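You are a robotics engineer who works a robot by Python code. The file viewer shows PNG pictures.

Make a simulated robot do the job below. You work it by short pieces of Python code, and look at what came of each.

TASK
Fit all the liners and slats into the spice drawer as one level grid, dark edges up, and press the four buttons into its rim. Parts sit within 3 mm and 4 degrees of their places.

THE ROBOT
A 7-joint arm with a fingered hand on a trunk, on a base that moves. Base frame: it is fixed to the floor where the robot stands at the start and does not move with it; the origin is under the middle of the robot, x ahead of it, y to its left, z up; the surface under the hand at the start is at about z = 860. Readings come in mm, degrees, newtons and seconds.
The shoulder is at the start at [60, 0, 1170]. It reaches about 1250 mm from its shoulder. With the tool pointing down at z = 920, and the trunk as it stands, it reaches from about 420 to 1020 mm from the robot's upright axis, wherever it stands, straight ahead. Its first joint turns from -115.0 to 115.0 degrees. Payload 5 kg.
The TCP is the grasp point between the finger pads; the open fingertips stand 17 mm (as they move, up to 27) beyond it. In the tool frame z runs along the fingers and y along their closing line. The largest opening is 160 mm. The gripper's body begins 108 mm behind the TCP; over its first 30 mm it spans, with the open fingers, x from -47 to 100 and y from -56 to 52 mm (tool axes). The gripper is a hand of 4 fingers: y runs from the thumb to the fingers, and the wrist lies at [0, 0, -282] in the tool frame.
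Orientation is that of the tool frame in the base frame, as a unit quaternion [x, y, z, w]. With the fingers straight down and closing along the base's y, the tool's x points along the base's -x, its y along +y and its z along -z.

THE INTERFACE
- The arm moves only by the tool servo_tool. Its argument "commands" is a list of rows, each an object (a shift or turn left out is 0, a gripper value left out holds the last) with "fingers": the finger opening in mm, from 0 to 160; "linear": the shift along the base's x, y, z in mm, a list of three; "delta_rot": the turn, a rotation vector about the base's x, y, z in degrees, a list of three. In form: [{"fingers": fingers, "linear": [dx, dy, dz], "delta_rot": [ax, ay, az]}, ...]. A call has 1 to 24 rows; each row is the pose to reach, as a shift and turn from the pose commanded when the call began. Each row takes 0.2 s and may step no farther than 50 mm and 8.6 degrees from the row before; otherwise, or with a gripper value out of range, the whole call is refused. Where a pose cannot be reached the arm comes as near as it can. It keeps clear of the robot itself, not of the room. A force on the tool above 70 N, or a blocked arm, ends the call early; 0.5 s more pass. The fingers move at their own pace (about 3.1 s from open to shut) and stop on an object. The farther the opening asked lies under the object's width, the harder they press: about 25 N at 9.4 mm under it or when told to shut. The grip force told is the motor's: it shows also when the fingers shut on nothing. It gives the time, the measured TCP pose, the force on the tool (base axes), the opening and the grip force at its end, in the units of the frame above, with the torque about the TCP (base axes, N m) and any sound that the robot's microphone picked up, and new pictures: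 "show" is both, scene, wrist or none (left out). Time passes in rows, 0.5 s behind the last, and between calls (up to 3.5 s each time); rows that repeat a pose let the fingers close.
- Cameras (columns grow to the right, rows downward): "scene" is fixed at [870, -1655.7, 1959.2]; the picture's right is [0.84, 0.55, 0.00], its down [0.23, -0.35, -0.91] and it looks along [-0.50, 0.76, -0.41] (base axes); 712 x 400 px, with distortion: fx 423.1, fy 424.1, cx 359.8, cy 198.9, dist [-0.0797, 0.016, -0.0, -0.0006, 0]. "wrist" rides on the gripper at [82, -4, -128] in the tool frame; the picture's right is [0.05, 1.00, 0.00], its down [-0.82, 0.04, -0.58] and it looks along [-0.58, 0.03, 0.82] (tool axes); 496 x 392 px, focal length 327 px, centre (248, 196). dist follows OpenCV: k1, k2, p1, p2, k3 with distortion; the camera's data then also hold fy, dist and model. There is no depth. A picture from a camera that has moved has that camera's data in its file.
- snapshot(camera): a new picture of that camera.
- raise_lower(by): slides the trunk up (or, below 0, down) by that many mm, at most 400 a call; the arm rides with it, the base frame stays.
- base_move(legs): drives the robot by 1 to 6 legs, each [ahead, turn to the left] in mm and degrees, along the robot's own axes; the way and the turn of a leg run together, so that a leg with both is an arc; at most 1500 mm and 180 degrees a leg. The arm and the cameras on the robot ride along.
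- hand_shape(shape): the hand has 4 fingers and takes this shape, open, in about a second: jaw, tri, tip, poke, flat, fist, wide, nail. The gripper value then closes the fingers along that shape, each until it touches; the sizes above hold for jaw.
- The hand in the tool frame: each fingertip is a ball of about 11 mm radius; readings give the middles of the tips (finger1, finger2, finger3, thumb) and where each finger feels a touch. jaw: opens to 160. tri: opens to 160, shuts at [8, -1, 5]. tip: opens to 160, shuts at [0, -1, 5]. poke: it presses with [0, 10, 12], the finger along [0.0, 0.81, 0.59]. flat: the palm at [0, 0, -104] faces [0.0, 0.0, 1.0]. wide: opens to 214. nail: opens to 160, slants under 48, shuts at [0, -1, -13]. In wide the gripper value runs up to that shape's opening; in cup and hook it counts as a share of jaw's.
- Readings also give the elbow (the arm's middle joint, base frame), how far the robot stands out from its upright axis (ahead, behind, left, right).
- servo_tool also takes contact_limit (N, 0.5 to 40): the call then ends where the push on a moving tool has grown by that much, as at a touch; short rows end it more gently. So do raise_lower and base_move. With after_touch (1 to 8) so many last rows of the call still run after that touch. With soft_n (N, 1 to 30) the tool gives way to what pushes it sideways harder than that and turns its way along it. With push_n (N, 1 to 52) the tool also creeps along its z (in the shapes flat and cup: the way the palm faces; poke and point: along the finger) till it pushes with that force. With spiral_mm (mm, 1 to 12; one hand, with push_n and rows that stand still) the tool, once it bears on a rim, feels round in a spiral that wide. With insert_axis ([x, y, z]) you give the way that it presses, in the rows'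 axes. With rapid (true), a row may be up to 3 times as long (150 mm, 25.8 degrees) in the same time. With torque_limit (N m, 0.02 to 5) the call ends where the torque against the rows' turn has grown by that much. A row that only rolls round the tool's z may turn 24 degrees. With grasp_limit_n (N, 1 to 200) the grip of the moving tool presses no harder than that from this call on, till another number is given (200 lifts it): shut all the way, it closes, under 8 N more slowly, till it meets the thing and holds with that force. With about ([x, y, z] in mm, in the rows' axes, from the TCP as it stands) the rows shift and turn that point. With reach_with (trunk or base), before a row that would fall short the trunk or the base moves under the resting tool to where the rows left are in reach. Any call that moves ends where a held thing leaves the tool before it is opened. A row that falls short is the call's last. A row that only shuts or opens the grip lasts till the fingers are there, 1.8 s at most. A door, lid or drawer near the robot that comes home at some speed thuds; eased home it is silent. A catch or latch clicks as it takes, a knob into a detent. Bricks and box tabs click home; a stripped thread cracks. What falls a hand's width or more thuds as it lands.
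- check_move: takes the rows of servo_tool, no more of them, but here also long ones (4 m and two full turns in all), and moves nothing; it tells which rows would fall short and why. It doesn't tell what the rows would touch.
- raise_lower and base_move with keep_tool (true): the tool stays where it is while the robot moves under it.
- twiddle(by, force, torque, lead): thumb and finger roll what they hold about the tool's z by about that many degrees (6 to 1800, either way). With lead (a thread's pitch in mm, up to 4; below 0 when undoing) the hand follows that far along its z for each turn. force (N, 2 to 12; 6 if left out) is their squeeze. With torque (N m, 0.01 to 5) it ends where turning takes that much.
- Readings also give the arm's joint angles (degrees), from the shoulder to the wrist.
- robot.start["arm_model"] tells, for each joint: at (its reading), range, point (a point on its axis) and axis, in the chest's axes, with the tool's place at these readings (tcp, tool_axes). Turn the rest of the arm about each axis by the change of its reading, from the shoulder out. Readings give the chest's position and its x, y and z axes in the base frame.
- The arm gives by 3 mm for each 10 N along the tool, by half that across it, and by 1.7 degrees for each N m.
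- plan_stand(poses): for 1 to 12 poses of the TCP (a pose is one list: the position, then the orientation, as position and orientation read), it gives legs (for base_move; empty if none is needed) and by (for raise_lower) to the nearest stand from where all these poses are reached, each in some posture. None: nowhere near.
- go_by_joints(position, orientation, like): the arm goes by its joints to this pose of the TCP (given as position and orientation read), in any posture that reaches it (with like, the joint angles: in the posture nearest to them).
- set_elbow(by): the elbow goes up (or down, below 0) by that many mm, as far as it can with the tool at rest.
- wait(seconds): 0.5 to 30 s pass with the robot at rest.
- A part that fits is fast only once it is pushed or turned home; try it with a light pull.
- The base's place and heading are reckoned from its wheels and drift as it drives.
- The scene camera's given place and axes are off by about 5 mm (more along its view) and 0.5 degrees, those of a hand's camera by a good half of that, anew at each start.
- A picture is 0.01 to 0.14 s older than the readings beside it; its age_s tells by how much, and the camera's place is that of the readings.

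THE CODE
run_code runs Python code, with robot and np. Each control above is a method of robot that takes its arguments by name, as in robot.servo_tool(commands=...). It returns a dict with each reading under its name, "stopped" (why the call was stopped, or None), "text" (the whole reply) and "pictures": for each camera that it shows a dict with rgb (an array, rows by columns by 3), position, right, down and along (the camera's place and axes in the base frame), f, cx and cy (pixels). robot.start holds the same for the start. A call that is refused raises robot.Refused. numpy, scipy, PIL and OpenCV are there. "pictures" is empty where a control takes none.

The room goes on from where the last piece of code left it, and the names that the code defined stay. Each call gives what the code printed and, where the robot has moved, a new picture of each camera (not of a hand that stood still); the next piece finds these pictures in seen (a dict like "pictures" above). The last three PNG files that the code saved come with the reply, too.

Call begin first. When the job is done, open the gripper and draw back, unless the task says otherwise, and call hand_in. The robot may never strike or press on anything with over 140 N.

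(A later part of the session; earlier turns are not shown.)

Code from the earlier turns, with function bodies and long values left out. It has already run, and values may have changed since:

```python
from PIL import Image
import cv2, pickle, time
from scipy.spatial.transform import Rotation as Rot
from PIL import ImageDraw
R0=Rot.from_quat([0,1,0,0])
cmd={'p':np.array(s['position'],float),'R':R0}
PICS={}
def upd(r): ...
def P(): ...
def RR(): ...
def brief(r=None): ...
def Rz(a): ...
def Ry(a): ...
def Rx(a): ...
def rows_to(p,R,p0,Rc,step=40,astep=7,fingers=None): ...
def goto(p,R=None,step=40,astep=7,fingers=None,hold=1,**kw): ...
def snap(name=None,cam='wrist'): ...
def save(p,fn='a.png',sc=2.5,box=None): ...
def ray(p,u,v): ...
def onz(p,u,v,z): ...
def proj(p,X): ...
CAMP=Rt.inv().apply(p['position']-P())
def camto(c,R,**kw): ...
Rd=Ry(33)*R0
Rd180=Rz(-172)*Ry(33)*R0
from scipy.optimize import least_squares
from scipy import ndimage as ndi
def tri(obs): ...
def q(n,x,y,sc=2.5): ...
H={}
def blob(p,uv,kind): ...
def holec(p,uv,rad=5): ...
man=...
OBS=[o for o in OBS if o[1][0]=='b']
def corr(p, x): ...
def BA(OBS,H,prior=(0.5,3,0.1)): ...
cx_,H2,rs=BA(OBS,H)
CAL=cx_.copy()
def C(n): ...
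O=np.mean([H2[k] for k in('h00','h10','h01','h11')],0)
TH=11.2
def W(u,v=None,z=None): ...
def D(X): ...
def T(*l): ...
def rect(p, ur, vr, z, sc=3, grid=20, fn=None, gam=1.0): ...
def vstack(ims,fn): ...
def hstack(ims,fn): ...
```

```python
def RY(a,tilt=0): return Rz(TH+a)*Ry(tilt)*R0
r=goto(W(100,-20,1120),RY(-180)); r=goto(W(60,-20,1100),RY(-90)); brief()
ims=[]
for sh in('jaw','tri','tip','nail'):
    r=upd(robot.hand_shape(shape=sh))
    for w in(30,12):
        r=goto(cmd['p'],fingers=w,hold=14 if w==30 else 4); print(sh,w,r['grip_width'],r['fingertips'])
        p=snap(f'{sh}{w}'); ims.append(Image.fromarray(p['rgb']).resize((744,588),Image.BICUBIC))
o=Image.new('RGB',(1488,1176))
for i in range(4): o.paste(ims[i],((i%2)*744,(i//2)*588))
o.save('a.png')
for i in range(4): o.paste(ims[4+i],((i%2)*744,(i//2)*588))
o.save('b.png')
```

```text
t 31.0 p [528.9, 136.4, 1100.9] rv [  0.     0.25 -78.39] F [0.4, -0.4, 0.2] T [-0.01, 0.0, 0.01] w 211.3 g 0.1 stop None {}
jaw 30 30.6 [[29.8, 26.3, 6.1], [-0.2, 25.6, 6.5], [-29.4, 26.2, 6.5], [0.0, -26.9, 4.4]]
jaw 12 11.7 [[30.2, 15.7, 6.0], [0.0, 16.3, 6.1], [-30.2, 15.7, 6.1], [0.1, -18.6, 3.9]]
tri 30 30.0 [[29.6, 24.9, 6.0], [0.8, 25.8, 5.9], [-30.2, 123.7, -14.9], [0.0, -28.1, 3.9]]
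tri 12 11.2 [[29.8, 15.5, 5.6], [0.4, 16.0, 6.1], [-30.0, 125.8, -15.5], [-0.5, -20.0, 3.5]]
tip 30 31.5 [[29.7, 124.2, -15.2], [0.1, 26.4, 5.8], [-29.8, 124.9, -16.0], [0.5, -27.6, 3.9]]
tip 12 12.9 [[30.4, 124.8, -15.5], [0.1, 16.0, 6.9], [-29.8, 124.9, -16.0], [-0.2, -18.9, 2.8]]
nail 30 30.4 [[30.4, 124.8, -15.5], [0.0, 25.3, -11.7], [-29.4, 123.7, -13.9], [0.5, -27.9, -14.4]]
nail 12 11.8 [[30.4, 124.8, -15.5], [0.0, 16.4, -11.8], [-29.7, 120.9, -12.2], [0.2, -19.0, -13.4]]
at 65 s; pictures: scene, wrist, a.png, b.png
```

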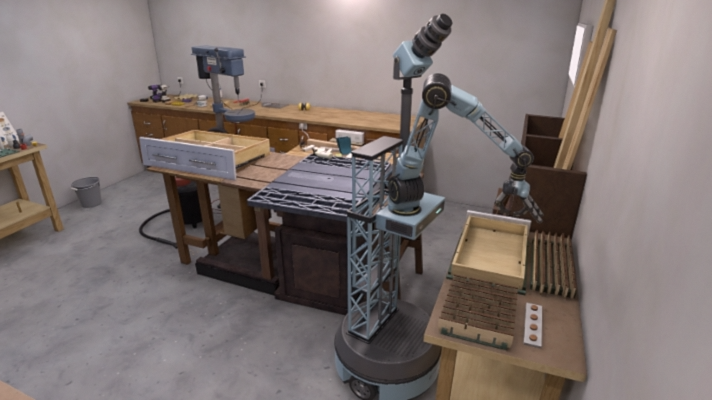

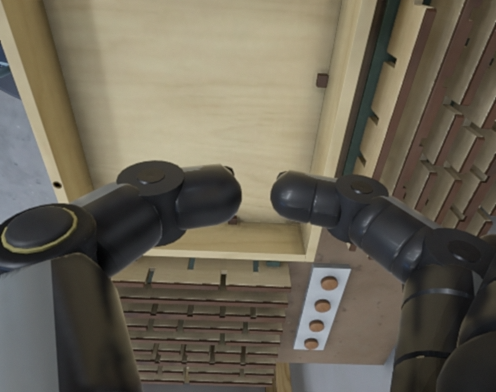

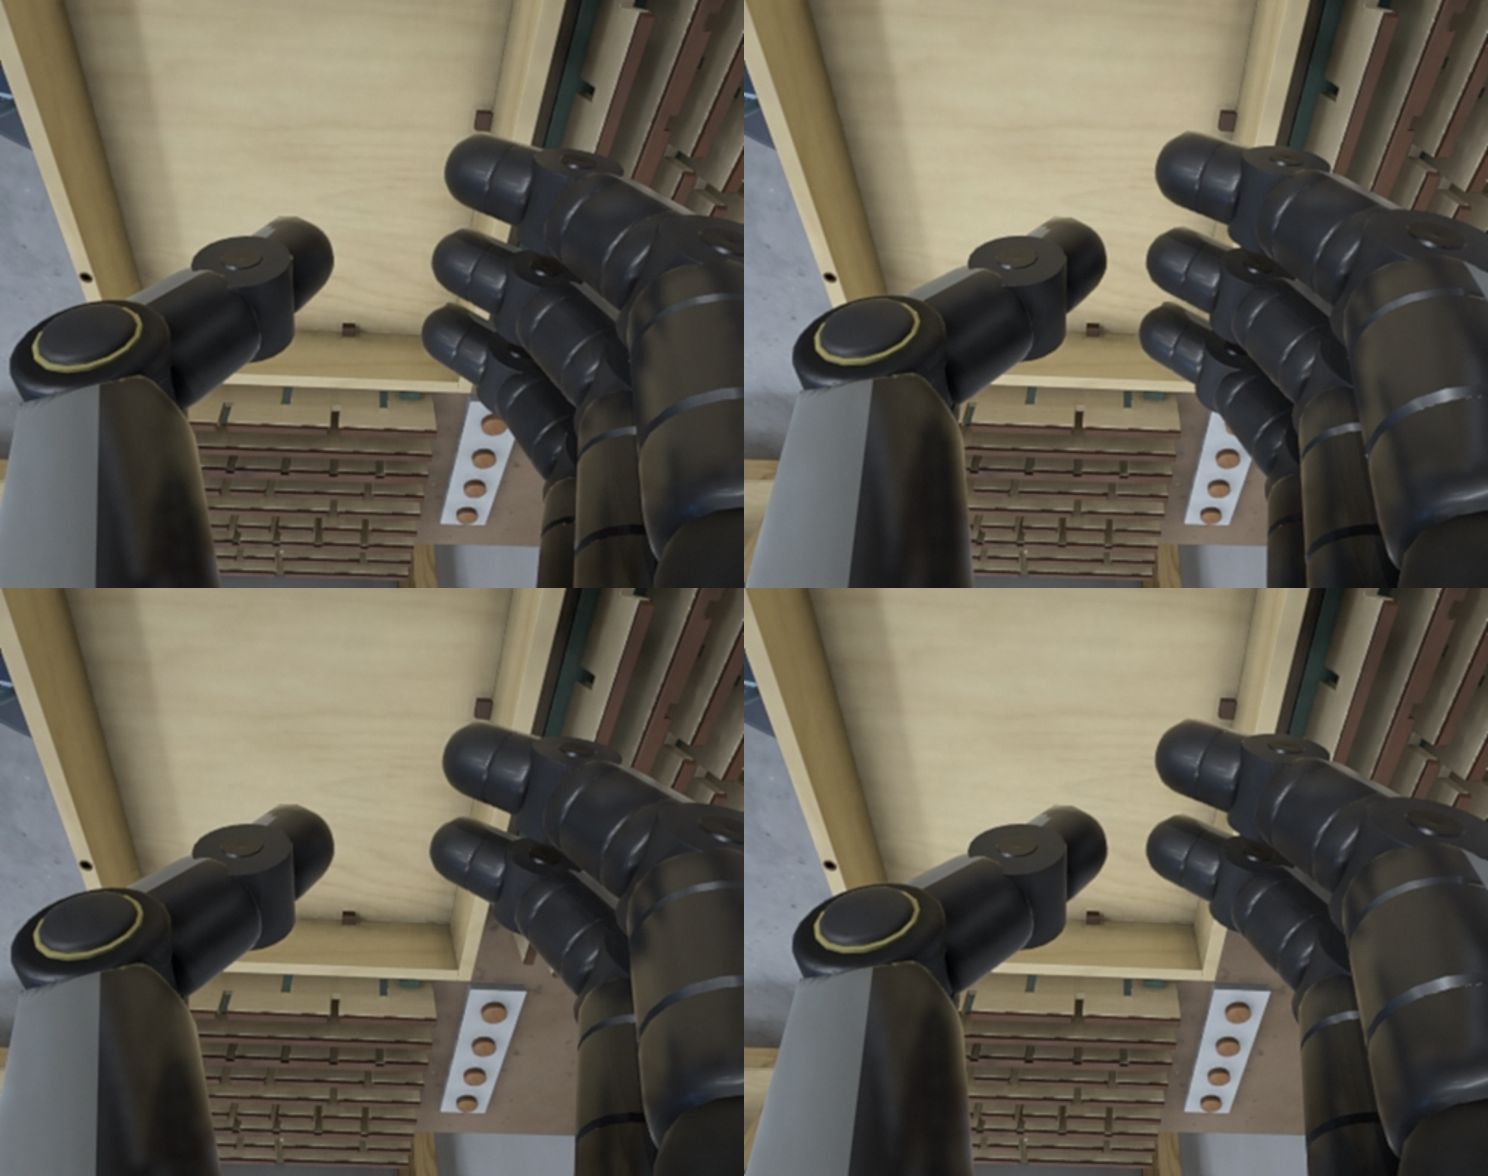

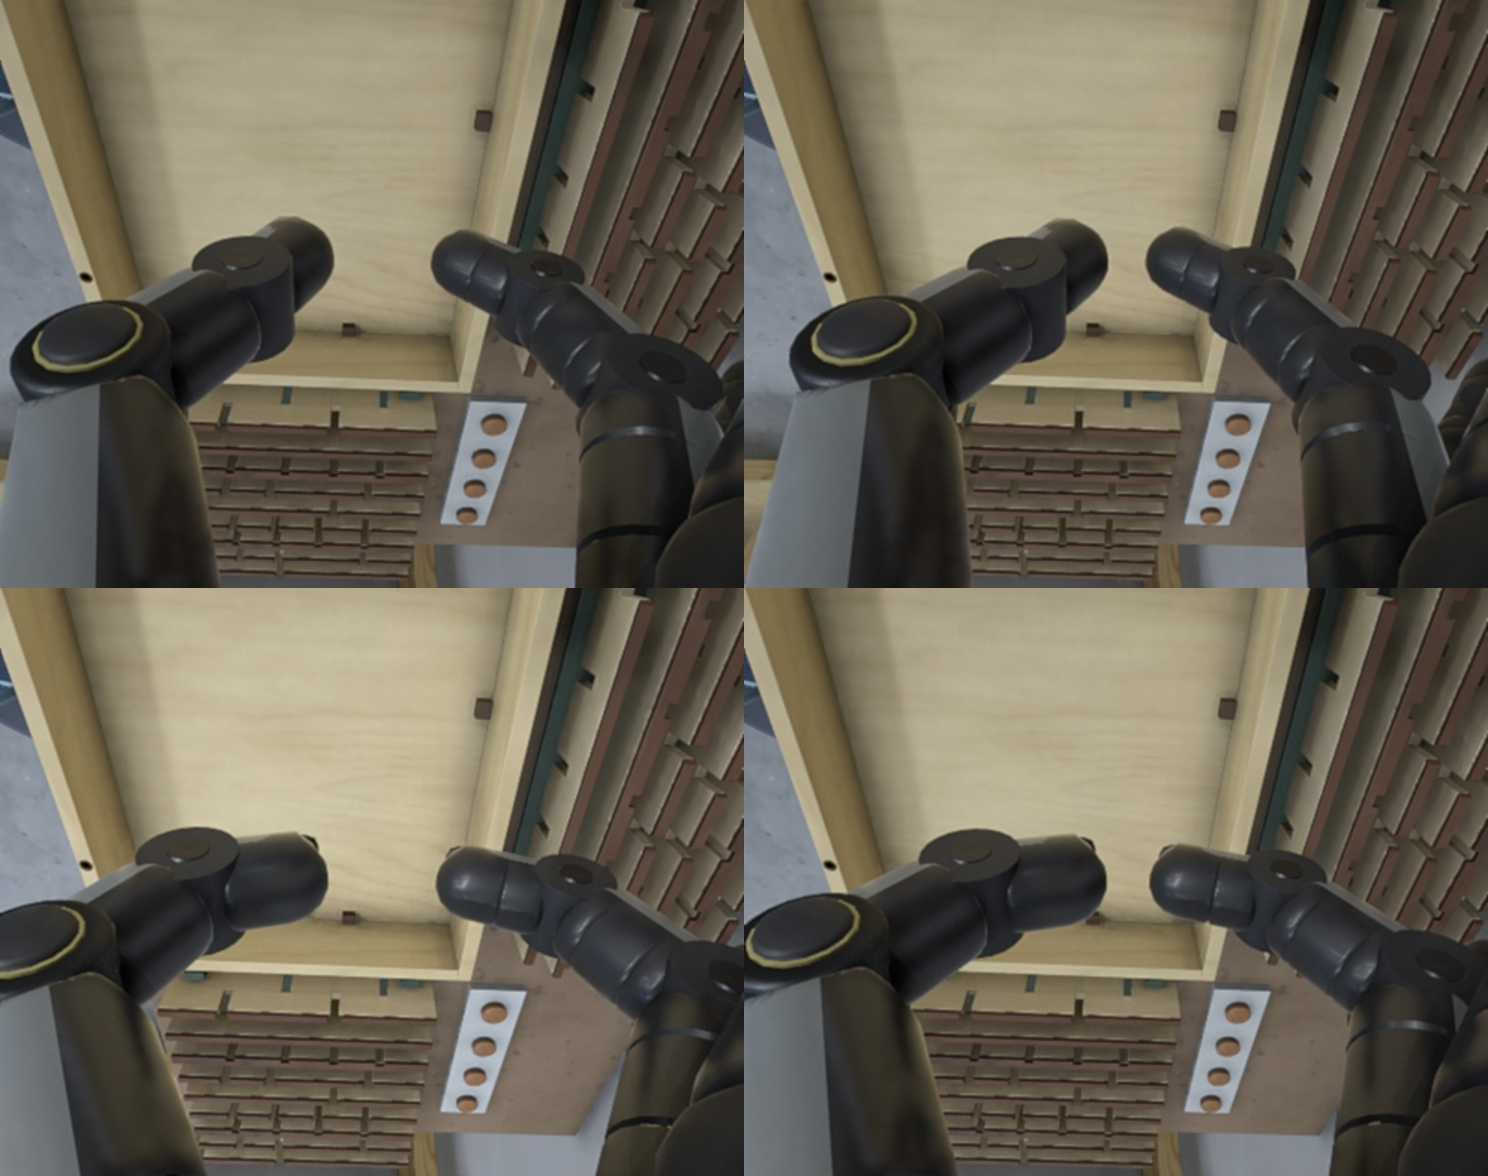

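```python
def toolcam():
    p=dict(position=CAMP0.copy(),right=CAMR0[:,0],down=CAMR0[:,1],along=CAMR0[:,2],f=326.6,cx=248.,cy=196.)
    return corr(p,CAL)
ps=[];Ms=[]
for n,p in PICS.items():
    Rt=Rot.from_quat(p['R']); ps.append(Rt.inv().apply(p['position']-p['tcp'])); Ms.append(np.stack([Rt.inv().apply(p[k]) for k in('right','down','along')],1))
ps=np.array(ps);print(ps.mean(0),ps.std(0)); print(ps[:14])
CAMP0=ps.mean(0); CAMR0=Rot.from_matrix(np.array(Ms)).mean().as_matrix()
print((Rot.from_matrix(np.array(Ms))*Rot.from_matrix(CAMR0).inv()).as_rotvec(degrees=True).std(0))
tc=toolcam(); print(tc)
def onx(u,v,x):
    d=ray(tc,u/1.5,v/1.5); return tc['position']+d*(x-tc['position'][0])/d[0]
print('tip f2',onx(465,262,0),'DIP',onx(546,268,11),'PIP',onx(661,366,13))
print('thumb tip',onx(296,255,0),'IP',onx(240,258,13),'MP',onx(88,333,17))
print(proj(tc,np.array([[0,26,6],[0,-27.5,4]]))*1.5)
print('nail f2',onx(467,290,0),'DIP',onx(580,286,11)); print('thumb',onx(290,285,0),onx(188,262,13))
def side(p,axis,c,r1,zr,sc=4,gam=.7):
    a=np.arange(r1[0],r1[1],1/sc); zs=np.arange(zr[1],zr[0],-1/sc)
    Z,A=np.meshgrid(zs,a,indexing='ij')
    if axis=='u': X=np.stack([A.ravel(),np.full(A.size,c),Z.ravel()],1)
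    else: X=np.stack([np.full(A.size,c),A.ravel(),Z.ravel()],1)
    uv=proj(p,Rz(TH).apply(X)+O).reshape(A.shape+(2,)).astype(np.float32)
    out=cv2.remap(p['rgb'],uv[...,0],uv[...,1],cv2.INTER_CUBIC); out=(255*(out/255.)**gam).astype(np.uint8)
    im=Image.fromarray(out); d=ImageDraw.Draw(im)
    for v in np.arange(np.ceil(r1[0]/20)*20,r1[1],20):
        x=(v-r1[0])*sc; d.line([x,0,x,8],fill=(255,255,0)); d.text((x+2,8),str(int(v)),fill=(255,255,0))
    for z in np.arange(np.ceil(zr[0]/10)*10,zr[1],10):
        y=(zr[1]-z)*sc; d.line([0,y,8,y],fill=(255,255,0)); d.text((10,y-4),str(int(z)),fill=(255,255,0))
    return im
vstack([side(C('y90a'),'u',-312.5,(-150,150),(850,945)),side(C('top2'),'u',-312.5,(-150,150),(850,945)),side(C('tip30'),'u',-312.5,(-150,150),(850,945))],'a.png')
```

```text
[  82.59   -4.5  -127.65] [1.4  1.03 0.84]
[[  84.28   -2.11 -128.17]
 [  84.42   -2.21 -128.2 ]
 [  81.48   -4.22 -129.52]
 [  83.31   -3.51 -126.66]
 [  82.4    -4.59 -128.2 ]
 [  84.46   -3.6  -126.62]
 [  82.18   -6.83 -129.  ]
 [  79.37   -5.09 -127.22]
 [  79.25   -3.99 -128.21]
 [  82.29   -4.5  -129.05]
 [  81.88   -5.27 -128.1 ]
 [  81.     -4.65 -127.84]
 [  83.19   -4.91 -127.03]
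 [  83.19   -4.91 -127.03]]
[0.07 0.07 0.04]
{'position': array([  80.55,   -7.42, -128.6 ]), 'right': array([0.05, 1.  , 0.  ]), 'down': array([-0.81,  0.04, -0.58]), 'along': array([-0.58,  0.03,  0.81]), 'f': np.float64(326.6594992644848), 'cx': 248.0, 'cy': 196.0}
tip f2 [ 0.   26.3   4.34] DIP [ 11.    43.84 -15.11] PIP [ 13.    55.66 -54.93]
thumb tip [  0.   -27.28   4.09] IP [ 13.   -38.16 -20.03] MP [ 17.   -58.94 -56.12]
[[463.27 259.23]
 [295.26 255.12]]
nail f2 [  0.    24.45 -11.34] DIP [ 11.    50.41 -23.33]
thumb [  0.   -26.89 -12.58] [ 13.   -50.57 -23.02]
at 65 s; pictures: a.png
```

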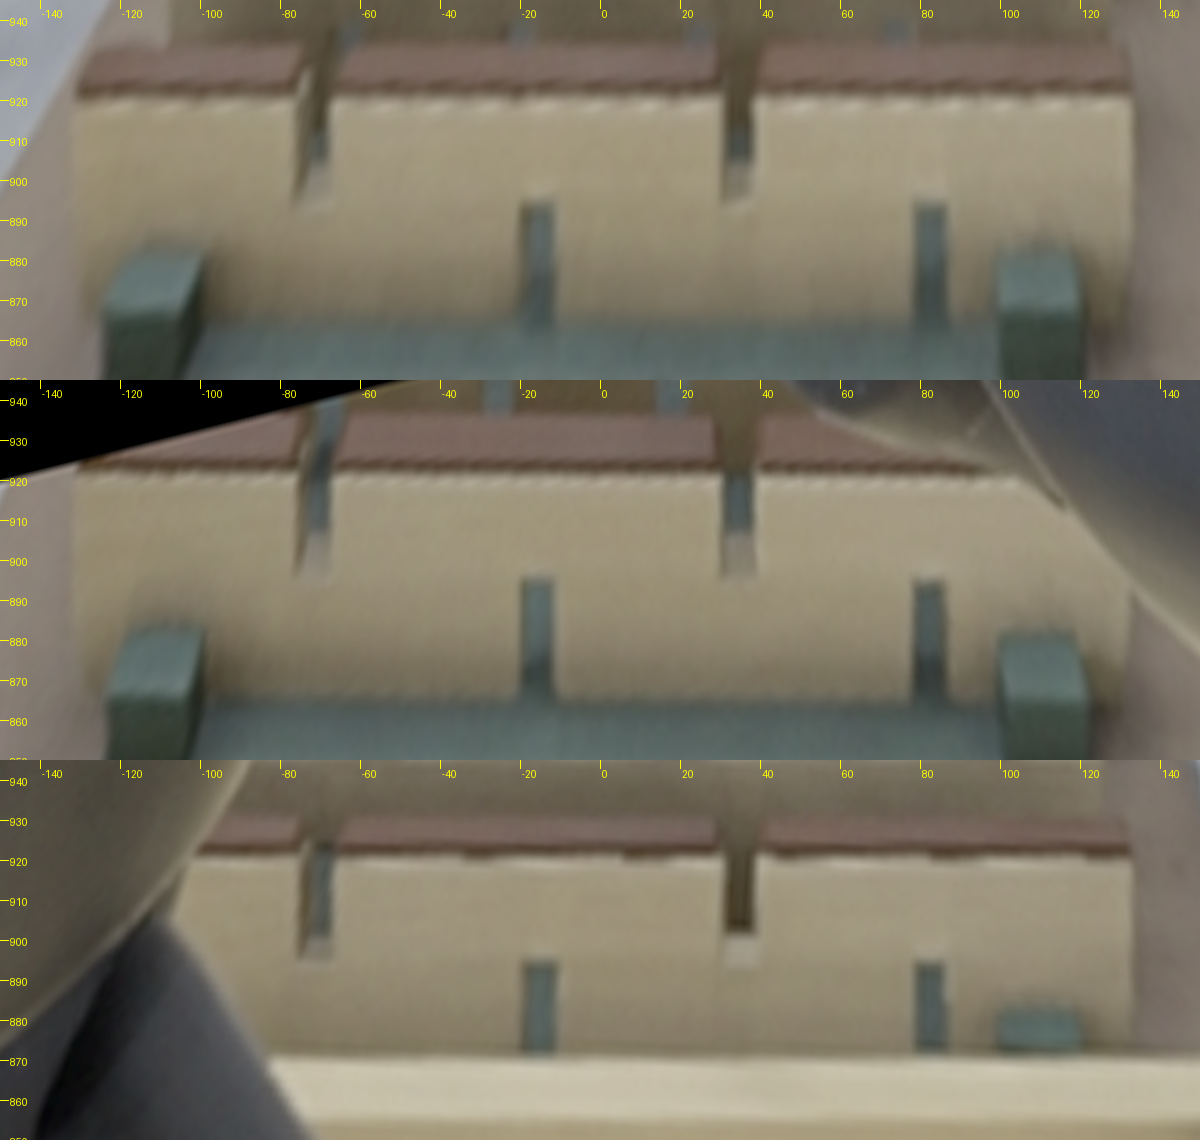

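```python
for x,y in[(195,787),(310,769)]: print('wall-floor',D(onz(C('rackS2'),*q('rackS2',x,y)[1:],0)))
for x,y in[(135,718),(160,715)]: print('wall-floor',D(onz(C('rackS4'),*q('rackS4',x,y)[1:],0)))
print('table edge',D(onz(C('rackL4'),*q('rackL4',1100,195)[1:],860)),D(onz(C('rackL3'),*q('rackL3',100,270)[1:],860)),D(onz(C('y90a'),*q('y90a',1084,735)[1:],860)))
Rd185=Rz(-185)*Ry(33)*R0
cm={'top1':([500,110,1330],Rd),'top2':([500,110,1330],Rd),'rackS1':([520,-230,1280],Rd),'rackS2':([540,-330,1250],Rd),'rackS3':([540,-150,1250],Rd),'rackS4':([640,-240,1250],Rd),'rackL1':([760,100,1290],Rd185),'rackL2':([750,175,1300],Rd180),'rackL3':([750,280,1220],Rd180),'rackL4':([765,60,1220],Rd180)}
cm={k:(np.array(c)-R.apply(CAMP),R) for k,(c,R) in cm.items()}
cm['y90a']=(np.array([560,60,1170.]),Rz(-90)*R0);cm['y180a']=(np.array([600,100,1170.]),Rz(-179)*R0)
PIC0={k:dict(v) for k,v in PICS.items()}
def setpose(p,t,R):
    p['position']=t+R.apply(CAMP0); M=R.as_matrix()@CAMR0; p['right'],p['down'],p['along']=M.T
for n in cm:
    p=PIC0[n]; t,R=cm[n]
    M=np.stack([p['right'],p['down'],p['along']],1); Rp=Rot.from_matrix(M@CAMR0.T)
    print(n,'read-cmd',p['tcp']-t,'pic-cmd',p['position']-Rp.apply(CAMP0)-t,'rot',(Rp*R.inv()).as_rotvec(degrees=True),(Rot.from_quat(p['R'])*R.inv()).as_rotvec(degrees=True))
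for mode in('pic','read','cmd'):
    for n in cm:
        PICS[n]=dict(PIC0[n])
        if mode=='read': setpose(PICS[n],PIC0[n]['tcp'],Rot.from_quat(PIC0[n]['R']))
        if mode=='cmd': setpose(PICS[n],*cm[n])
    c_,H3,rs=BA(OBS,H); print(mode,c_,np.sqrt((rs**2).mean()))
for n in cm: PICS[n]=dict(PIC0[n])
```

```text
wall-floor [  387.75 -1169.1      0.  ]
wall-floor [ 388.68 -992.9     0.  ]
wall-floor [  387.26 -1175.89     0.  ]
wall-floor [  388.69 -1137.99     0.  ]
table edge [ 386.34 -361.23  860.  ] [383.83 294.85 860.  ] [ 385.4  -635.96  860.  ]
top1 read-cmd [ 2.29 -2.16 -0.9 ] pic-cmd [1.2  0.13 0.46] rot [-0.01  0.08  0.17] [0.03 0.1  0.11]
top2 read-cmd [ 2.09 -2.16 -0.8 ] pic-cmd [1.04 0.1  0.66] rot [0.02 0.03 0.17] [0.03 0.1  0.11]
rackS1 read-cmd [-1.11 -1.36  0.7 ] pic-cmd [ 1.09 -0.87  1.66] rot [ 0.11 -0.1   0.02] [ 0.03 -0.01  0.11]
rackS2 read-cmd [ 0.09 -1.76 -1.5 ] pic-cmd [-1.1  -0.37 -1.93] rot [ 0.18  0.01 -0.  ] [ 0.03 -0.01  0.11]
rackS3 read-cmd [ 2.29  0.24 -1.5 ] pic-cmd [ 2.79  0.3  -1.15] rot [-0.05 -0.02  0.04] [-0.11 -0.01  0.03]
rackS4 read-cmd [ 2.19 -0.96  1.2 ] pic-cmd [0.37 0.04 1.36] rot [ 0.03 -0.02  0.07] [0.  0.1 0. ]
rackL1 read-cmd [-0.39  2.09  1.1 ] pic-cmd [-3.25  1.93 -0.25] rot [0.06 0.09 0.08] [0.02 0.19 0.1 ]
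rackL2 read-cmd [ 0.9  -1.03  0.8 ] pic-cmd [-0.3  -0.95  1.79] rot [-0.41 -0.05 -0.15] [-0.49 -0.12 -0.25]
rackL3 read-cmd [-1.2   1.47 -0.4 ] pic-cmd [-2.4   2.11 -0.42] rot [-0.28 -0.02 -0.28] [-0.27 -0.11 -0.19]
rackL4 read-cmd [ 2.5  -2.03 -1.7 ] pic-cmd [ 0.92 -2.02 -2.42] rot [-0.25 -0.06 -0.17] [-0.27 -0.11 -0.19]
y90a read-cmd [ 0.5  1.4 -1.6] pic-cmd [-1.59  0.85 -0.15] rot [-0.07 -0.09 -0.13] [ 0.    0.   -0.16]
y180a read-cmd [0.8 0.1 0.3] pic-cmd [-2.54  0.8  -0.05] rot [ 0.01  0.28 -0.29] [-0.    0.23 -0.2 ]
pic [-0.21 -0.06  0.06 -3.01  2.09  0.31  0.02] 0.4780421393974927
read [-0.6  -0.2   0.06 -1.59  0.52  1.69 -0.01] 0.5456731914803835
cmd [-0.59 -0.34 -0.17 -1.05  1.51  0.13  0.  ] 0.921901991121504
at 65 s; pictures: none, as the robot has not moved
```

```python
def avgpose(p):
    p=dict(p)
    M=np.stack([p['right'],p['down'],p['along']],1); Rp=Rot.from_matrix(M@CAMR0.T)
    tp=p['position']-Rp.apply(CAMP0)
    R=Rot.concatenate([Rp,Rot.from_quat(p['R'])]).mean(); t=(tp+p['tcp'])/2
    setpose(p,t,R); p['t_']=t; p['R_']=R
    return p
for n in PICS: PICS[n]=avgpose(PIC0[n])
CAL,H2,rs=BA(OBS,H); print(CAL,np.sqrt((rs**2).mean()))
for k in H2: print(k,D(H2[k]))
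vstack([rect(C(n),(-165,165),(-270,280),932,sc=2.8,gam=1) for n in('top2',)],'a.png')
rect(C('y180a'),(-165,165),(-270,280),932,sc=2.8,fn='b.png')
```

```text
[-0.42 -0.16  0.07 -2.04  1.18  1.07 -0.  ] 0.3680138665257613
h00 [-145.09 -144.83  931.17]
h10 [ 146.93 -144.91  932.73]
h01 [-143.5   142.36  934.02]
h11 [146.8  141.85 934.24]
b0 [ 206.23 -356.8   875.85]
b1 [ 206.79 -416.84  874.7 ]
b2 [ 207.21 -477.51  873.16]
b3 [ 207.29 -537.9   872.88]
at 65 s; pictures: a.png, b.png
```

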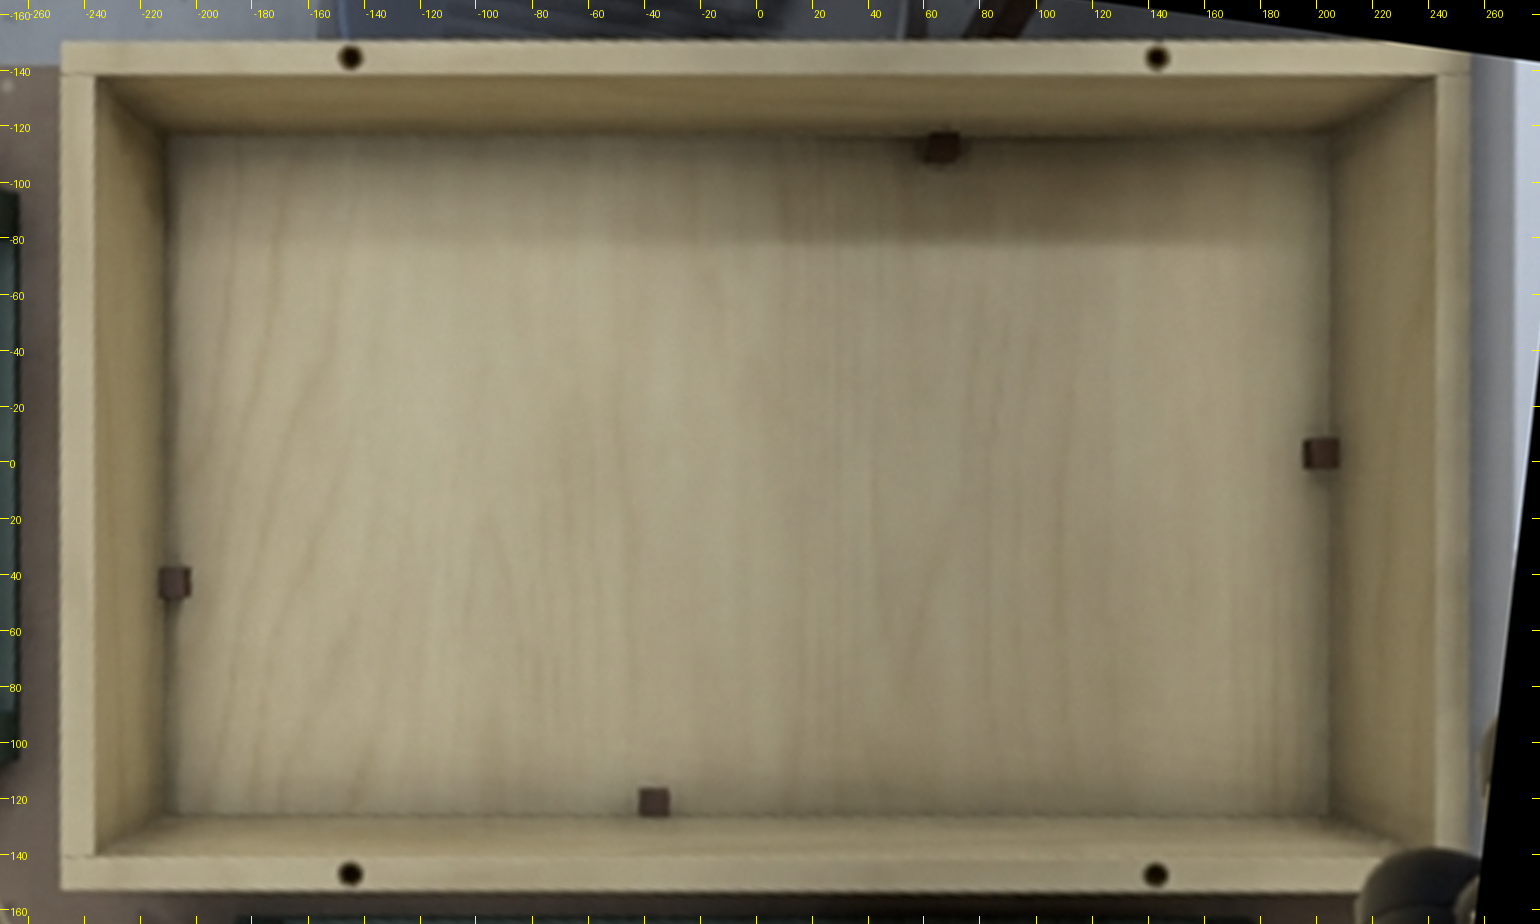

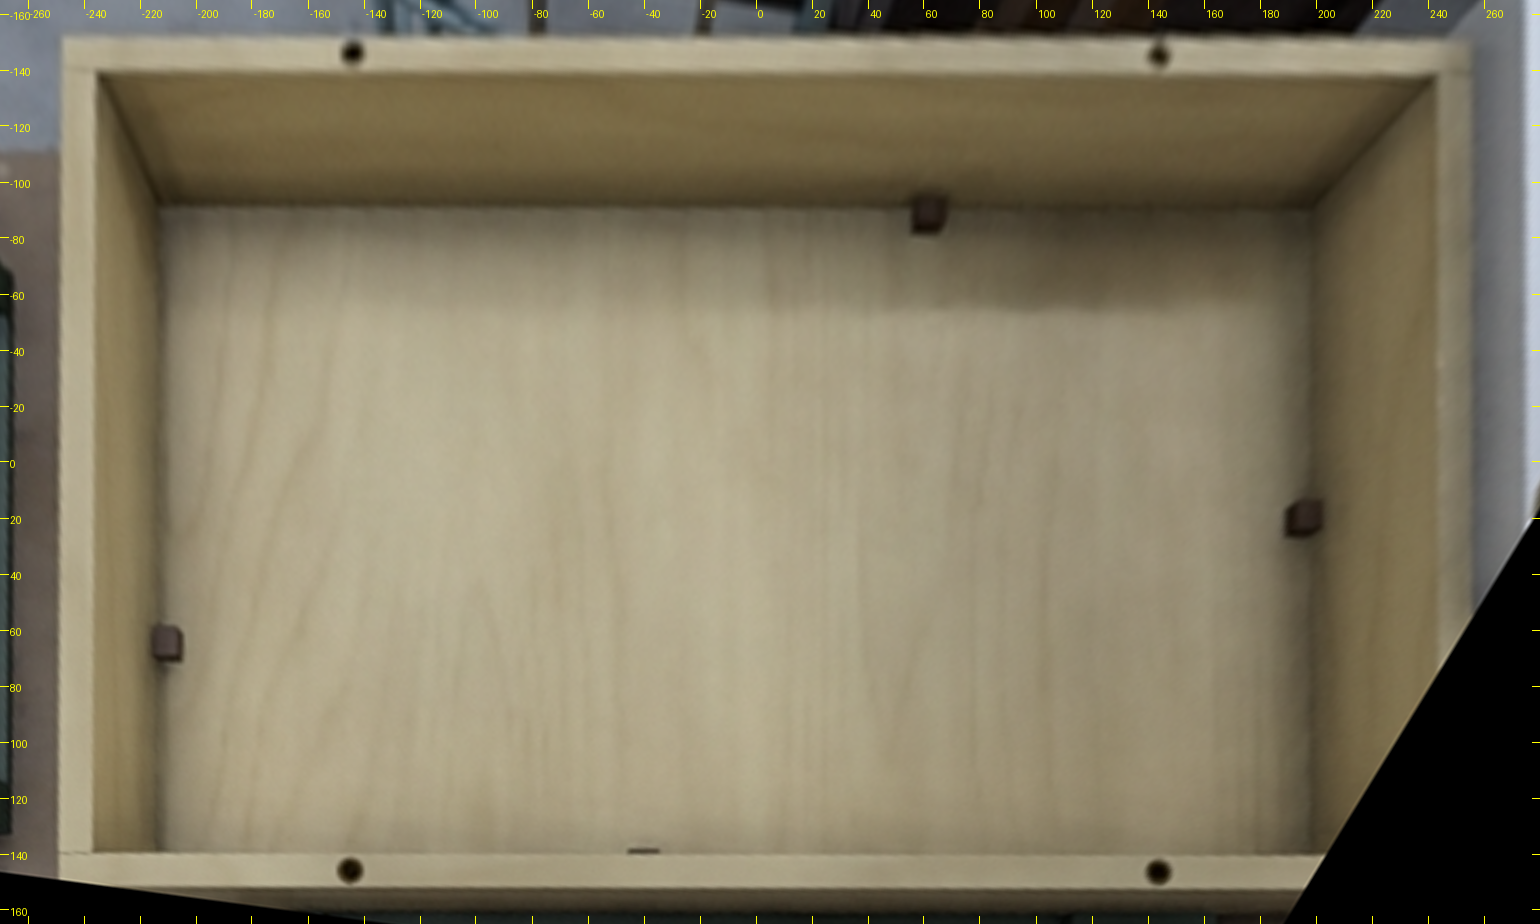

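```python
O=W(1.0,3.5,0)
PV=np.array([-176,-120,-68,-8,46,112,168.]); PU=np.array([-82,-33.5,16,72.])
def prof(p,axis,c,rng,z,half=8):
    # colour profile across: axis 'u' -> varying u at v=c
    a=np.arange(rng[0],rng[1],0.1); out=0
    for o in np.linspace(-half,half,9):
        X=np.stack([a,np.full(a.size,c+o),np.full(a.size,z)],1) if axis=='u' else np.stack([np.full(a.size,c+o),a,np.full(a.size,z)],1)
        uv=proj(p,Rz(TH).apply(X)+O)
        out=out+np.stack([ndi.map_coordinates(p['rgb'][...,k].astype(float),[uv[:,1],uv[:,0]],order=3,mode='nearest') for k in range(3)],1)/9
    return a,out
def redruns(a,c,th=None):
    g=(c[:,0]-c[:,1])
    th=th or 0.55*np.percentile(g,92)
    m=g>th; lab,n=ndi.label(m); res=[]
    for i in range(1,n+1):
        k=np.where(lab==i)[0]
        if len(k)>30: res.append((round((a[k[0]]+a[k[-1]])/2,1),round(a[k[-1]]-a[k[0]],1)))
    return res
for n,v in[('rackL2',-150),('rackL2',10),('rackL2',140),('rackL3',10),('rackL3',140),('rackL4',-150),('rackL4',-30),('rackL1',-150),('rackL1',10)]:
    print(n,v,[tuple(map(float,x)) for x in redruns(*prof(C(n),'u',v,(190,365),925.5))])
for n,u in[('rackS2',-110),('rackS2',110),('rackS1',-110),('rackS1',110),('rackS3',-110),('rackS3',110),('rackS4',110)]:
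    print(n,u,[tuple(map(float,x)) for x in redruns(*prof(C(n),'v',u,(-620,-310),925.5))])
vstack([rect(C(n),(180,375),(-260,260),925.5,sc=3,gam=.7) for n in('rackL2','rackL4')],'a.png')
```

```text
rackL2 -150 [(203.2, 14.6), (231.9, 12.1), (262.1, 8.2), (292.7, 7.9), (323.5, 12.6), (354.6, 10.0)]
rackL2 10 [(201.6, 10.3), (232.0, 12.6), (262.0, 8.6), (293.0, 7.9), (323.6, 12.6), (355.1, 8.7)]
rackL2 140 [(201.2, 10.8), (231.9, 12.3), (262.1, 8.9), (292.9, 7.9), (323.4, 12.3), (355.1, 9.2)]
rackL3 10 [(203.7, 17.1), (230.5, 12.4), (260.9, 9.6), (291.5, 8.0), (322.0, 12.3), (353.3, 8.4)]
rackL3 140 [(200.3, 11.4), (230.1, 12.5), (260.9, 10.2), (291.2, 8.5), (322.0, 12.2), (353.1, 8.5)]
rackL4 -150 [(205.8, 18.4), (232.2, 12.3), (262.3, 8.5), (292.9, 8.3), (323.2, 13.1), (354.7, 9.0)]
rackL4 -30 [(202.9, 12.1), (232.3, 12.0), (262.3, 7.7), (293.0, 7.9), (323.7, 12.3), (355.0, 8.6)]
rackL1 -150 [(200.4, 10.6), (230.9, 12.4), (261.1, 8.9), (291.8, 8.4), (322.6, 12.0), (353.8, 9.4)]
rackL1 10 [(200.1, 10.3), (230.9, 12.9), (260.9, 8.8), (292.0, 7.8), (322.7, 12.3), (354.1, 8.7)]
rackS2 -110 [(-610.2, 15.0), (-571.6, 10.3), (-535.5, 13.1), (-500.4, 8.4), (-465.4, 9.5), (-429.9, 10.6), (-393.7, 12.2), (-357.1, 9.4), (-331.9, 3.8), (-319.5, 13.0)]
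rackS2 110 [(-609.5, 14.0), (-571.1, 10.8), (-535.8, 13.7), (-500.3, 8.8), (-464.4, 9.4), (-428.5, 9.7), (-392.7, 14.0), (-356.4, 9.0), (-319.6, 10.7)]
rackS1 -110 [(-607.8, 9.4), (-597.4, 5.8), (-567.0, 20.7), (-530.3, 25.0), (-497.5, 15.4), (-462.1, 13.9), (-428.6, 8.8), (-395.8, 5.1), (-357.9, 8.5), (-322.1, 8.9)]
rackS1 110 [(-568.4, 17.3), (-533.7, 19.8), (-498.4, 13.6), (-463.9, 10.1), (-428.6, 9.2), (-393.0, 12.9), (-357.1, 8.6), (-321.1, 8.7)]
rackS3 -110 [(-547.0, 146.0), (-456.3, 27.6), (-423.8, 21.4), (-388.4, 20.7), (-354.0, 13.7), (-319.7, 9.5)]
rackS3 110 [(-492.0, 17.5), (-462.8, 10.4), (-426.4, 10.7), (-391.5, 13.3), (-355.3, 9.0), (-320.1, 7.8)]
rackS4 110 [(-606.9, 9.4), (-568.7, 14.4), (-535.1, 13.8), (-499.2, 9.1), (-463.8, 7.8), (-428.1, 6.9), (-392.8, 11.8), (-356.8, 8.0), (-320.0, 9.6)]
at 65 s; pictures: a.png
```

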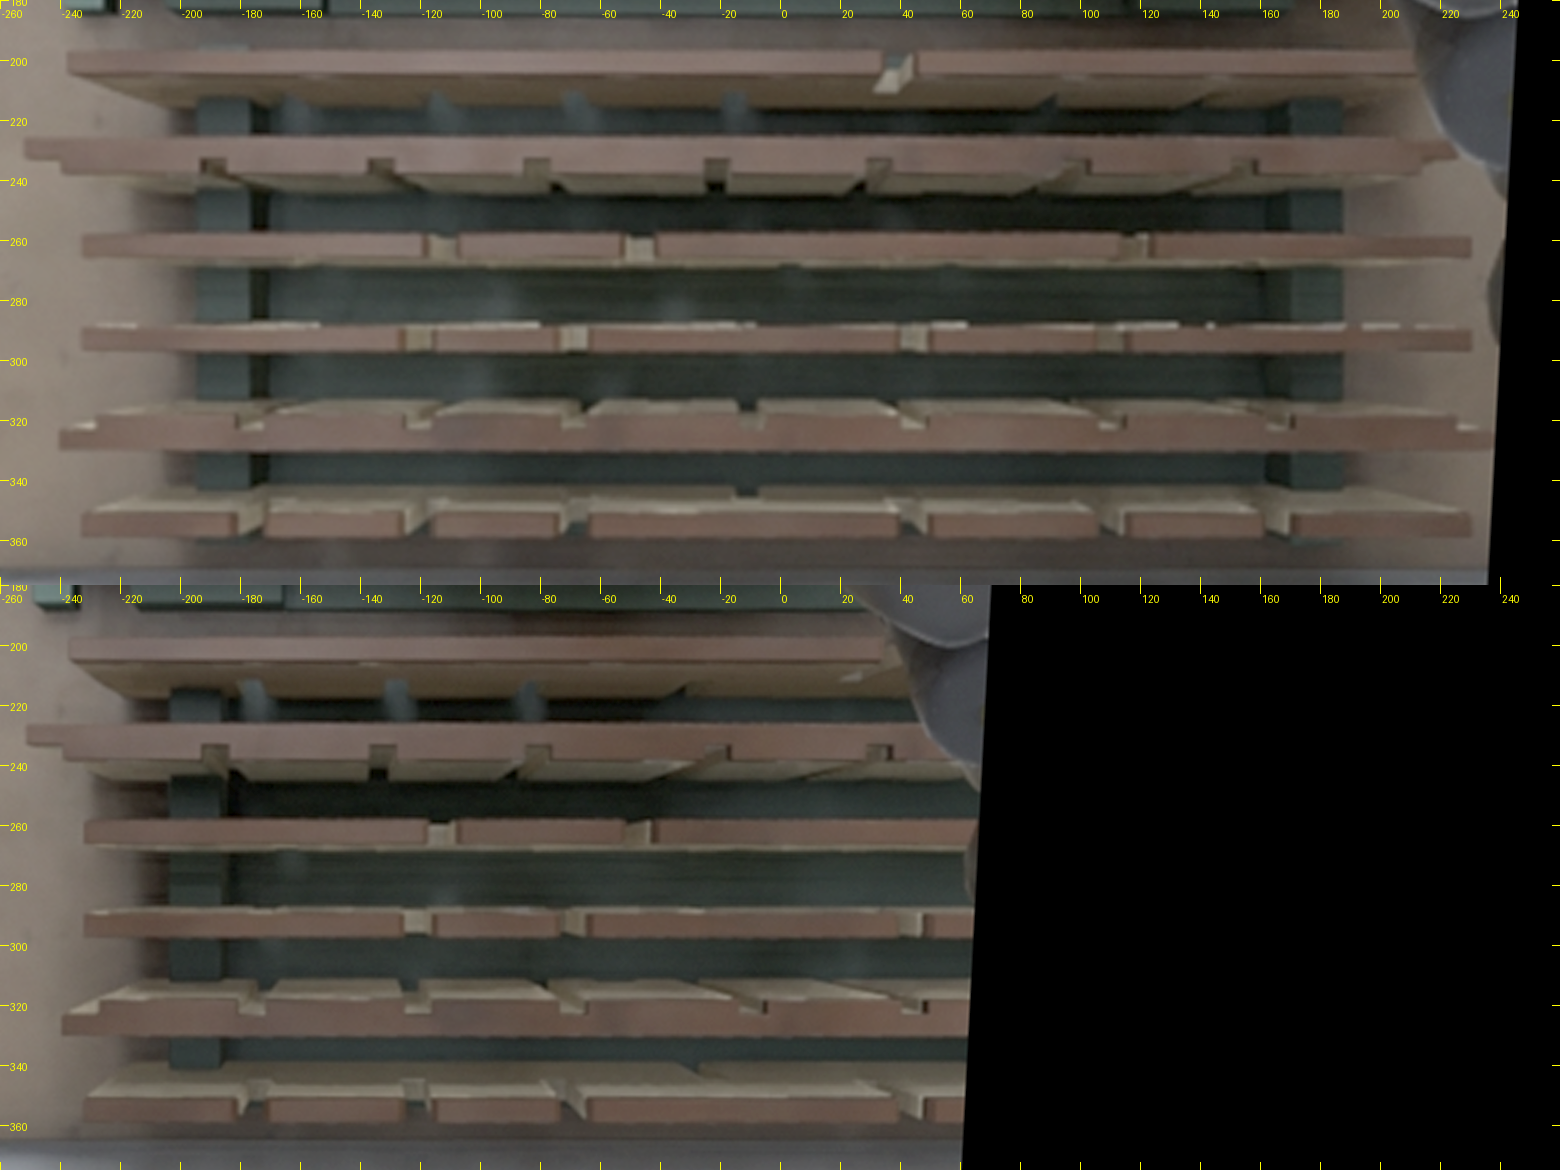

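```python
def pose(u,v,z,yaw,R=None):
    R=R or RY(yaw); return list(W(u,v,z))+list(R.as_quat())
poses=[pose(-134,0,935,-90),pose(-134,0,1040,-90),pose(231,0,925,-90),pose(354,0,925,-90,Rz(TH)*Ry(-30)*Rz(-90)*R0),pose(0,-608,925,0),pose(0,-608,925,-180),pose(0,234,935,-180),pose(0,234,935,0),pose(-146,140,950,-90),pose(-146,-148,950,-90),pose(207,-540,880,0)]
r=robot.plan_stand(poses=poses); print(r['text'])
def chk(p,R):
    d=np.array(p)-cmd['p']; rv=(R*cmd['R'].inv()).as_rotvec(degrees=True)
    r=robot.check_move(commands=[{'linear':d.tolist(),'delta_rot':rv.tolist()}]); print(r['text'])
for ps_ in poses: print(np.round(ps_[:3])); chk(ps_[:3],Rot.from_quat(ps_[3:]))
```

```text
legs: []
by: -200.0
[335. 122. 935.]
would fall short: row 1 (row 1: joint 4 at its end (1 is at the shoulder); short by 67.0 mm and 0.0 degrees; the last pose is in reach with the trunk moved by -150.0 mm; with reach_with the robot looks for a place from which the rows are in reach)
fingertips at the last pose, as now bent (base frame): [[452.0, 176.0, 950.0], [351.0, 126.0, 947.0], [459.0, 117.0, 947.0], [316.0, 119.0, 949.0]]
[ 335.  122. 1040.]
would fall short: row 1 (row 1: joint 4 at its end (1 is at the shoulder); short by 30.0 mm and 0.0 degrees; the last pose is in reach with the trunk moved by -50.0 mm; with reach_with the robot looks for a place from which the rows are in reach)
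fingertips at the last pose, as now bent (base frame): [[452.0, 176.0, 1055.0], [351.0, 126.0, 1052.0], [459.0, 117.0, 1052.0], [316.0, 119.0, 1054.0]]
[693. 193. 925.]
every row is in reach
fingertips at the last pose, as now bent (base frame): [[810.0, 247.0, 940.0], [709.0, 196.0, 937.0], [818.0, 187.0, 937.0], [674.0, 190.0, 939.0]]
[813. 217. 925.]
every row is in reach
fingertips at the last pose, as now bent (base frame): [[907.0, 266.0, 1001.0], [821.0, 219.0, 944.0], [916.0, 207.0, 996.0], [791.0, 213.0, 928.0]]
[ 584. -448.  925.]
every row is in reach
fingertips at the last pose, as now bent (base frame): [[531.0, -331.0, 940.0], [581.0, -432.0, 937.0], [590.0, -323.0, 937.0], [588.0, -467.0, 939.0]]
[ 584. -448.  925.]
every row is in reach
fingertips at the last pose, as now bent (base frame): [[638.0, -565.0, 940.0], [588.0, -464.0, 937.0], [579.0, -572.0, 937.0], [581.0, -429.0, 939.0]]
[421. 378. 935.]
every row is in reach
fingertips at the last pose, as now bent (base frame): [[475.0, 261.0, 950.0], [424.0, 362.0, 947.0], [415.0, 253.0, 947.0], [417.0, 397.0, 949.0]]
[421. 378. 935.]
every row is in reach
fingertips at the last pose, as now bent (base frame): [[367.0, 495.0, 950.0], [418.0, 394.0, 947.0], [427.0, 502.0, 947.0], [425.0, 359.0, 949.0]]
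[296. 257. 950.]
would fall short: row 1 (row 1: joint 4 at its end (1 is at the shoulder); short by 11.0 mm and 0.0 degrees; the last pose is in reach with the trunk moved by -50.0 mm; with reach_with the robot looks for a place from which the rows are in reach)
fingertips at the last pose, as now bent (base frame): [[413.0, 311.0, 965.0], [312.0, 261.0, 962.0], [420.0, 252.0, 962.0], [277.0, 254.0, 964.0]]
[352. -25. 950.]
would fall short: row 1 (row 1: joint 4 at its end (1 is at the shoulder); short by 84.0 mm and 0.0 degrees; the last pose is in reach with the trunk moved by -150.0 mm; with reach_with the robot looks for a place from which the rows are in reach)
fingertips at the last pose, as now bent (base frame): [[469.0, 29.0, 965.0], [368.0, -22.0, 962.0], [476.0, -31.0, 962.0], [333.0, -29.0, 964.0]]
[ 774. -341.  880.]
every row is in reach
fingertips at the last pose, as now bent (base frame): [[721.0, -224.0, 895.0], [771.0, -325.0, 892.0], [780.0, -217.0, 892.0], [778.0, -360.0, 894.0]]
at 65 s; pictures: scene, wrist
```

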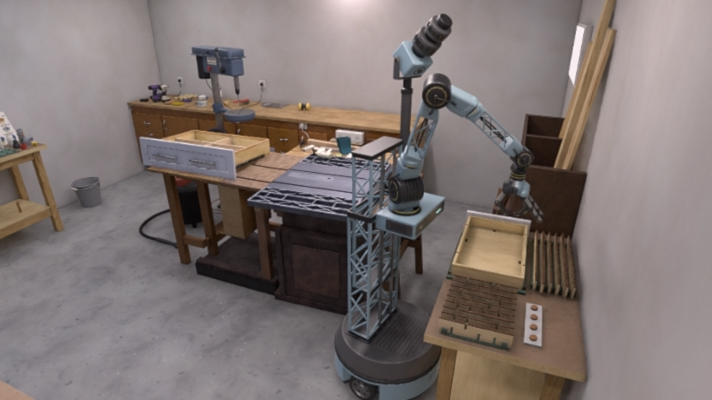

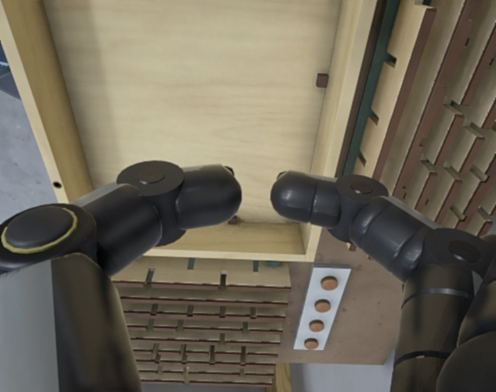

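```python
r=upd(robot.raise_lower(by=-200,keep_tool=True)); print(r['text'])
r=upd(robot.hand_shape(shape='jaw'))
r=goto(cmd['p'],fingers=14,hold=16); brief(); print(cmd['p'])
for ps_ in poses[:4]+[poses[9],pose(-134,0,1100,-90)]: print(np.round(ps_[:3])); chk(ps_[:3],Rot.from_quat(ps_[3:]))
```

```text
t: 67.1
position: [528.8, 137.1, 1100.9]
orientation: [0.634, 0.773, 0.0, -0.002]
contact_force: [-0.2, 0.1, 0.1]
ft_torque: [-0.02, -0.01, -0.02]
grip_width: 11.8
grasp_force: 0.1
shape: nail
fingertips: [[30.4, 124.8, -15.5], [0.0, 16.4, -11.8], [-29.8, 122.7, -12.6], [0.2, -19.0, -13.4]]
joint angles: [41.3, 7.8, 61.7, 118.7, -7.8, 57.8, 13.1]
elbow: [149.8, -32.0, 1587.9]
out of reach, approached as far as the arm can: row 1
trunk travel left (down, up): [-454.0, 536.0]
robot x, y, heading: [1.3, -2.6, 0.1]
stands out: [671.0, 310.0, 350.0, 350.0]
chest position: [1.1, -0.9, 1099.7]
chest axes: [[1.0, 0.0, -0.0001], [0.0, 1.0, -0.0001], [0.0001, 0.0001, 1.0]]
t 74.4 p [528.7, 137.0, 1100.5] rv [  0.     0.25 -78.72] F [-0.4, -0.2, 0.3] T [0.0, 0.02, 0.0] w 13.1 g 0.0 stop None {}
[ 528.65  136.93 1100.  ]
[335. 122. 935.]
would fall short: row 1 (row 1: joint 4 at its end (1 is at the shoulder); short by 43.0 mm and 0.0 degrees; the last pose is in reach with the trunk moved by -100.0 mm; with reach_with the robot looks for a place from which the rows are in reach)
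fingertips at the last pose, as now bent (base frame): [[346.0, 155.0, 929.0], [352.0, 126.0, 929.0], [357.0, 97.0, 929.0], [316.0, 119.0, 931.0]]
[ 335.  122. 1040.]
every row is in reach
fingertips at the last pose, as now bent (base frame): [[346.0, 155.0, 1034.0], [352.0, 126.0, 1034.0], [357.0, 97.0, 1034.0], [316.0, 119.0, 1036.0]]
[693. 193. 925.]
every row is in reach
fingertips at the last pose, as now bent (base frame): [[704.0, 226.0, 919.0], [710.0, 197.0, 919.0], [716.0, 168.0, 919.0], [674.0, 190.0, 921.0]]
[813. 217. 925.]
every row is in reach
fingertips at the last pose, as now bent (base frame): [[825.0, 250.0, 928.0], [831.0, 221.0, 928.0], [837.0, 192.0, 928.0], [799.0, 215.0, 912.0]]
[352. -25. 950.]
would fall short: row 1 (row 1: joint 4 at its end (1 is at the shoulder); short by 53.0 mm and 0.0 degrees; the last pose is in reach with the trunk moved by -100.0 mm; with reach_with the robot looks for a place from which the rows are in reach)
fingertips at the last pose, as now bent (base frame): [[363.0, 8.0, 944.0], [369.0, -21.0, 944.0], [374.0, -51.0, 944.0], [333.0, -28.0, 946.0]]
[ 335.  122. 1100.]
every row is in reach
fingertips at the last pose, as now bent (base frame): [[346.0, 155.0, 1094.0], [352.0, 126.0, 1094.0], [357.0, 97.0, 1094.0], [316.0, 119.0, 1096.0]]
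at 74 s; pictures: scene, wrist
```

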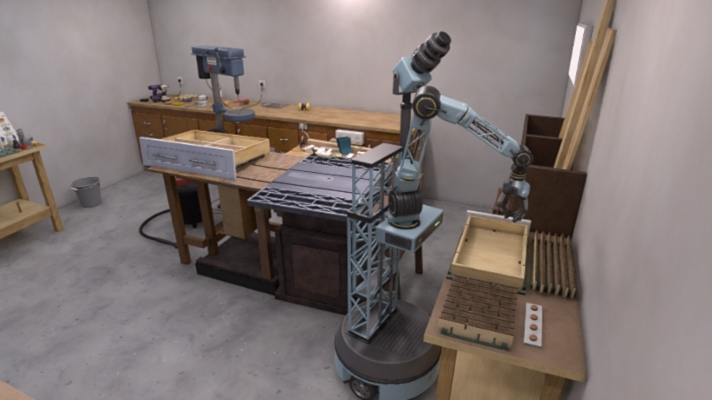

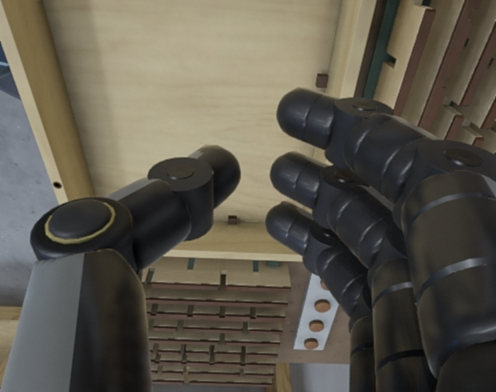

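```python
r=goto(W(200,-13,1170),RY(-90)); brief()
r=upd(robot.raise_lower(by=-125)); print(r['text']); cmd['p']=cmd['p']+[0,0,-125]
for ps_ in poses[:4]+[poses[9],pose(-134,0,1030,-90)]: print(np.round(ps_[:3])); chk(ps_[:3],Rot.from_quat(ps_[3:]))
```

```text
t 75.9 p [661.8, 173.1, 1166.8] rv [ -0.12   0.37 -78.72] F [-0.4, -0.5, 0.0] T [-0.02, 0.02, 0.04] w 13.4 g 0.1 stop None {}
t: 78.0
position: [660.9, 172.8, 1042.2]
orientation: [0.634, 0.773, 0.0, -0.002]
contact_force: [-0.4, 0.1, -0.3]
ft_torque: [0.02, 0.01, 0.0]
grip_width: 13.4
grasp_force: 0.0
shape: jaw
fingertips: [[30.2, 17.3, 5.9], [0.5, 17.2, 5.8], [-30.3, 17.0, 6.3], [0.6, -19.6, 4.1]]
joint angles: [26.2, 24.0, 56.2, 94.1, -20.4, 73.0, 22.4]
elbow: [280.0, -71.9, 1418.4]
trunk travel left (down, up): [-329.0, 661.0]
robot x, y, heading: [1.3, -2.6, 0.1]
stands out: [737.0, 310.0, 350.0, 350.0]
chest position: [-0.0, 1.2, 973.6]
chest axes: [[1.0, 0.0, -0.0001], [0.0, 1.0, -0.0001], [0.0001, 0.0001, 1.0]]
[335. 122. 935.]
would fall short: row 1 (row 1: the arm would meet the robot's body; short by 31.0 mm and 0.0 degrees; another posture of the arm reaches the last pose; with reach_with the robot looks for a place from which the rows are in reach)
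fingertips at the last pose, as now bent (base frame): [[342.0, 153.0, 926.0], [348.0, 124.0, 926.0], [354.0, 95.0, 926.0], [313.0, 117.0, 928.0]]
[ 335.  122. 1040.]
would fall short: row 1 (row 1: the arm would meet the robot's body; short by 84.0 mm and 0.0 degrees; another posture of the arm reaches the last pose; with reach_with the robot looks for a place from which the rows are in reach)
fingertips at the last pose, as now bent (base frame): [[342.0, 153.0, 1031.0], [348.0, 124.0, 1031.0], [354.0, 95.0, 1031.0], [313.0, 117.0, 1033.0]]
[693. 193. 925.]
every row is in reach
fingertips at the last pose, as now bent (base frame): [[700.0, 224.0, 916.0], [706.0, 195.0, 916.0], [712.0, 166.0, 916.0], [671.0, 188.0, 918.0]]
[813. 217. 925.]
every row is in reach
fingertips at the last pose, as now bent (base frame): [[822.0, 248.0, 925.0], [828.0, 219.0, 925.0], [833.0, 190.0, 925.0], [796.0, 213.0, 909.0]]
[352. -25. 950.]
would fall short: row 1 (row 1: the arm would meet the robot's body; short by 68.0 mm and 0.0 degrees; another posture of the arm reaches the last pose; with reach_with the robot looks for a place from which the rows are in reach)
fingertips at the last pose, as now bent (base frame): [[359.0, 6.0, 941.0], [365.0, -23.0, 941.0], [371.0, -53.0, 941.0], [330.0, -30.0, 943.0]]
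[ 335.  122. 1030.]
would fall short: row 1 (row 1: the arm would meet the robot's body; short by 84.0 mm and 0.0 degrees; another posture of the arm reaches the last pose; with reach_with the robot looks for a place from which the rows are in reach)
fingertips at the last pose, as now bent (base frame): [[342.0, 153.0, 1021.0], [348.0, 124.0, 1021.0], [354.0, 95.0, 1021.0], [313.0, 117.0, 1023.0]]
at 78 s; pictures: scene, wrist
```

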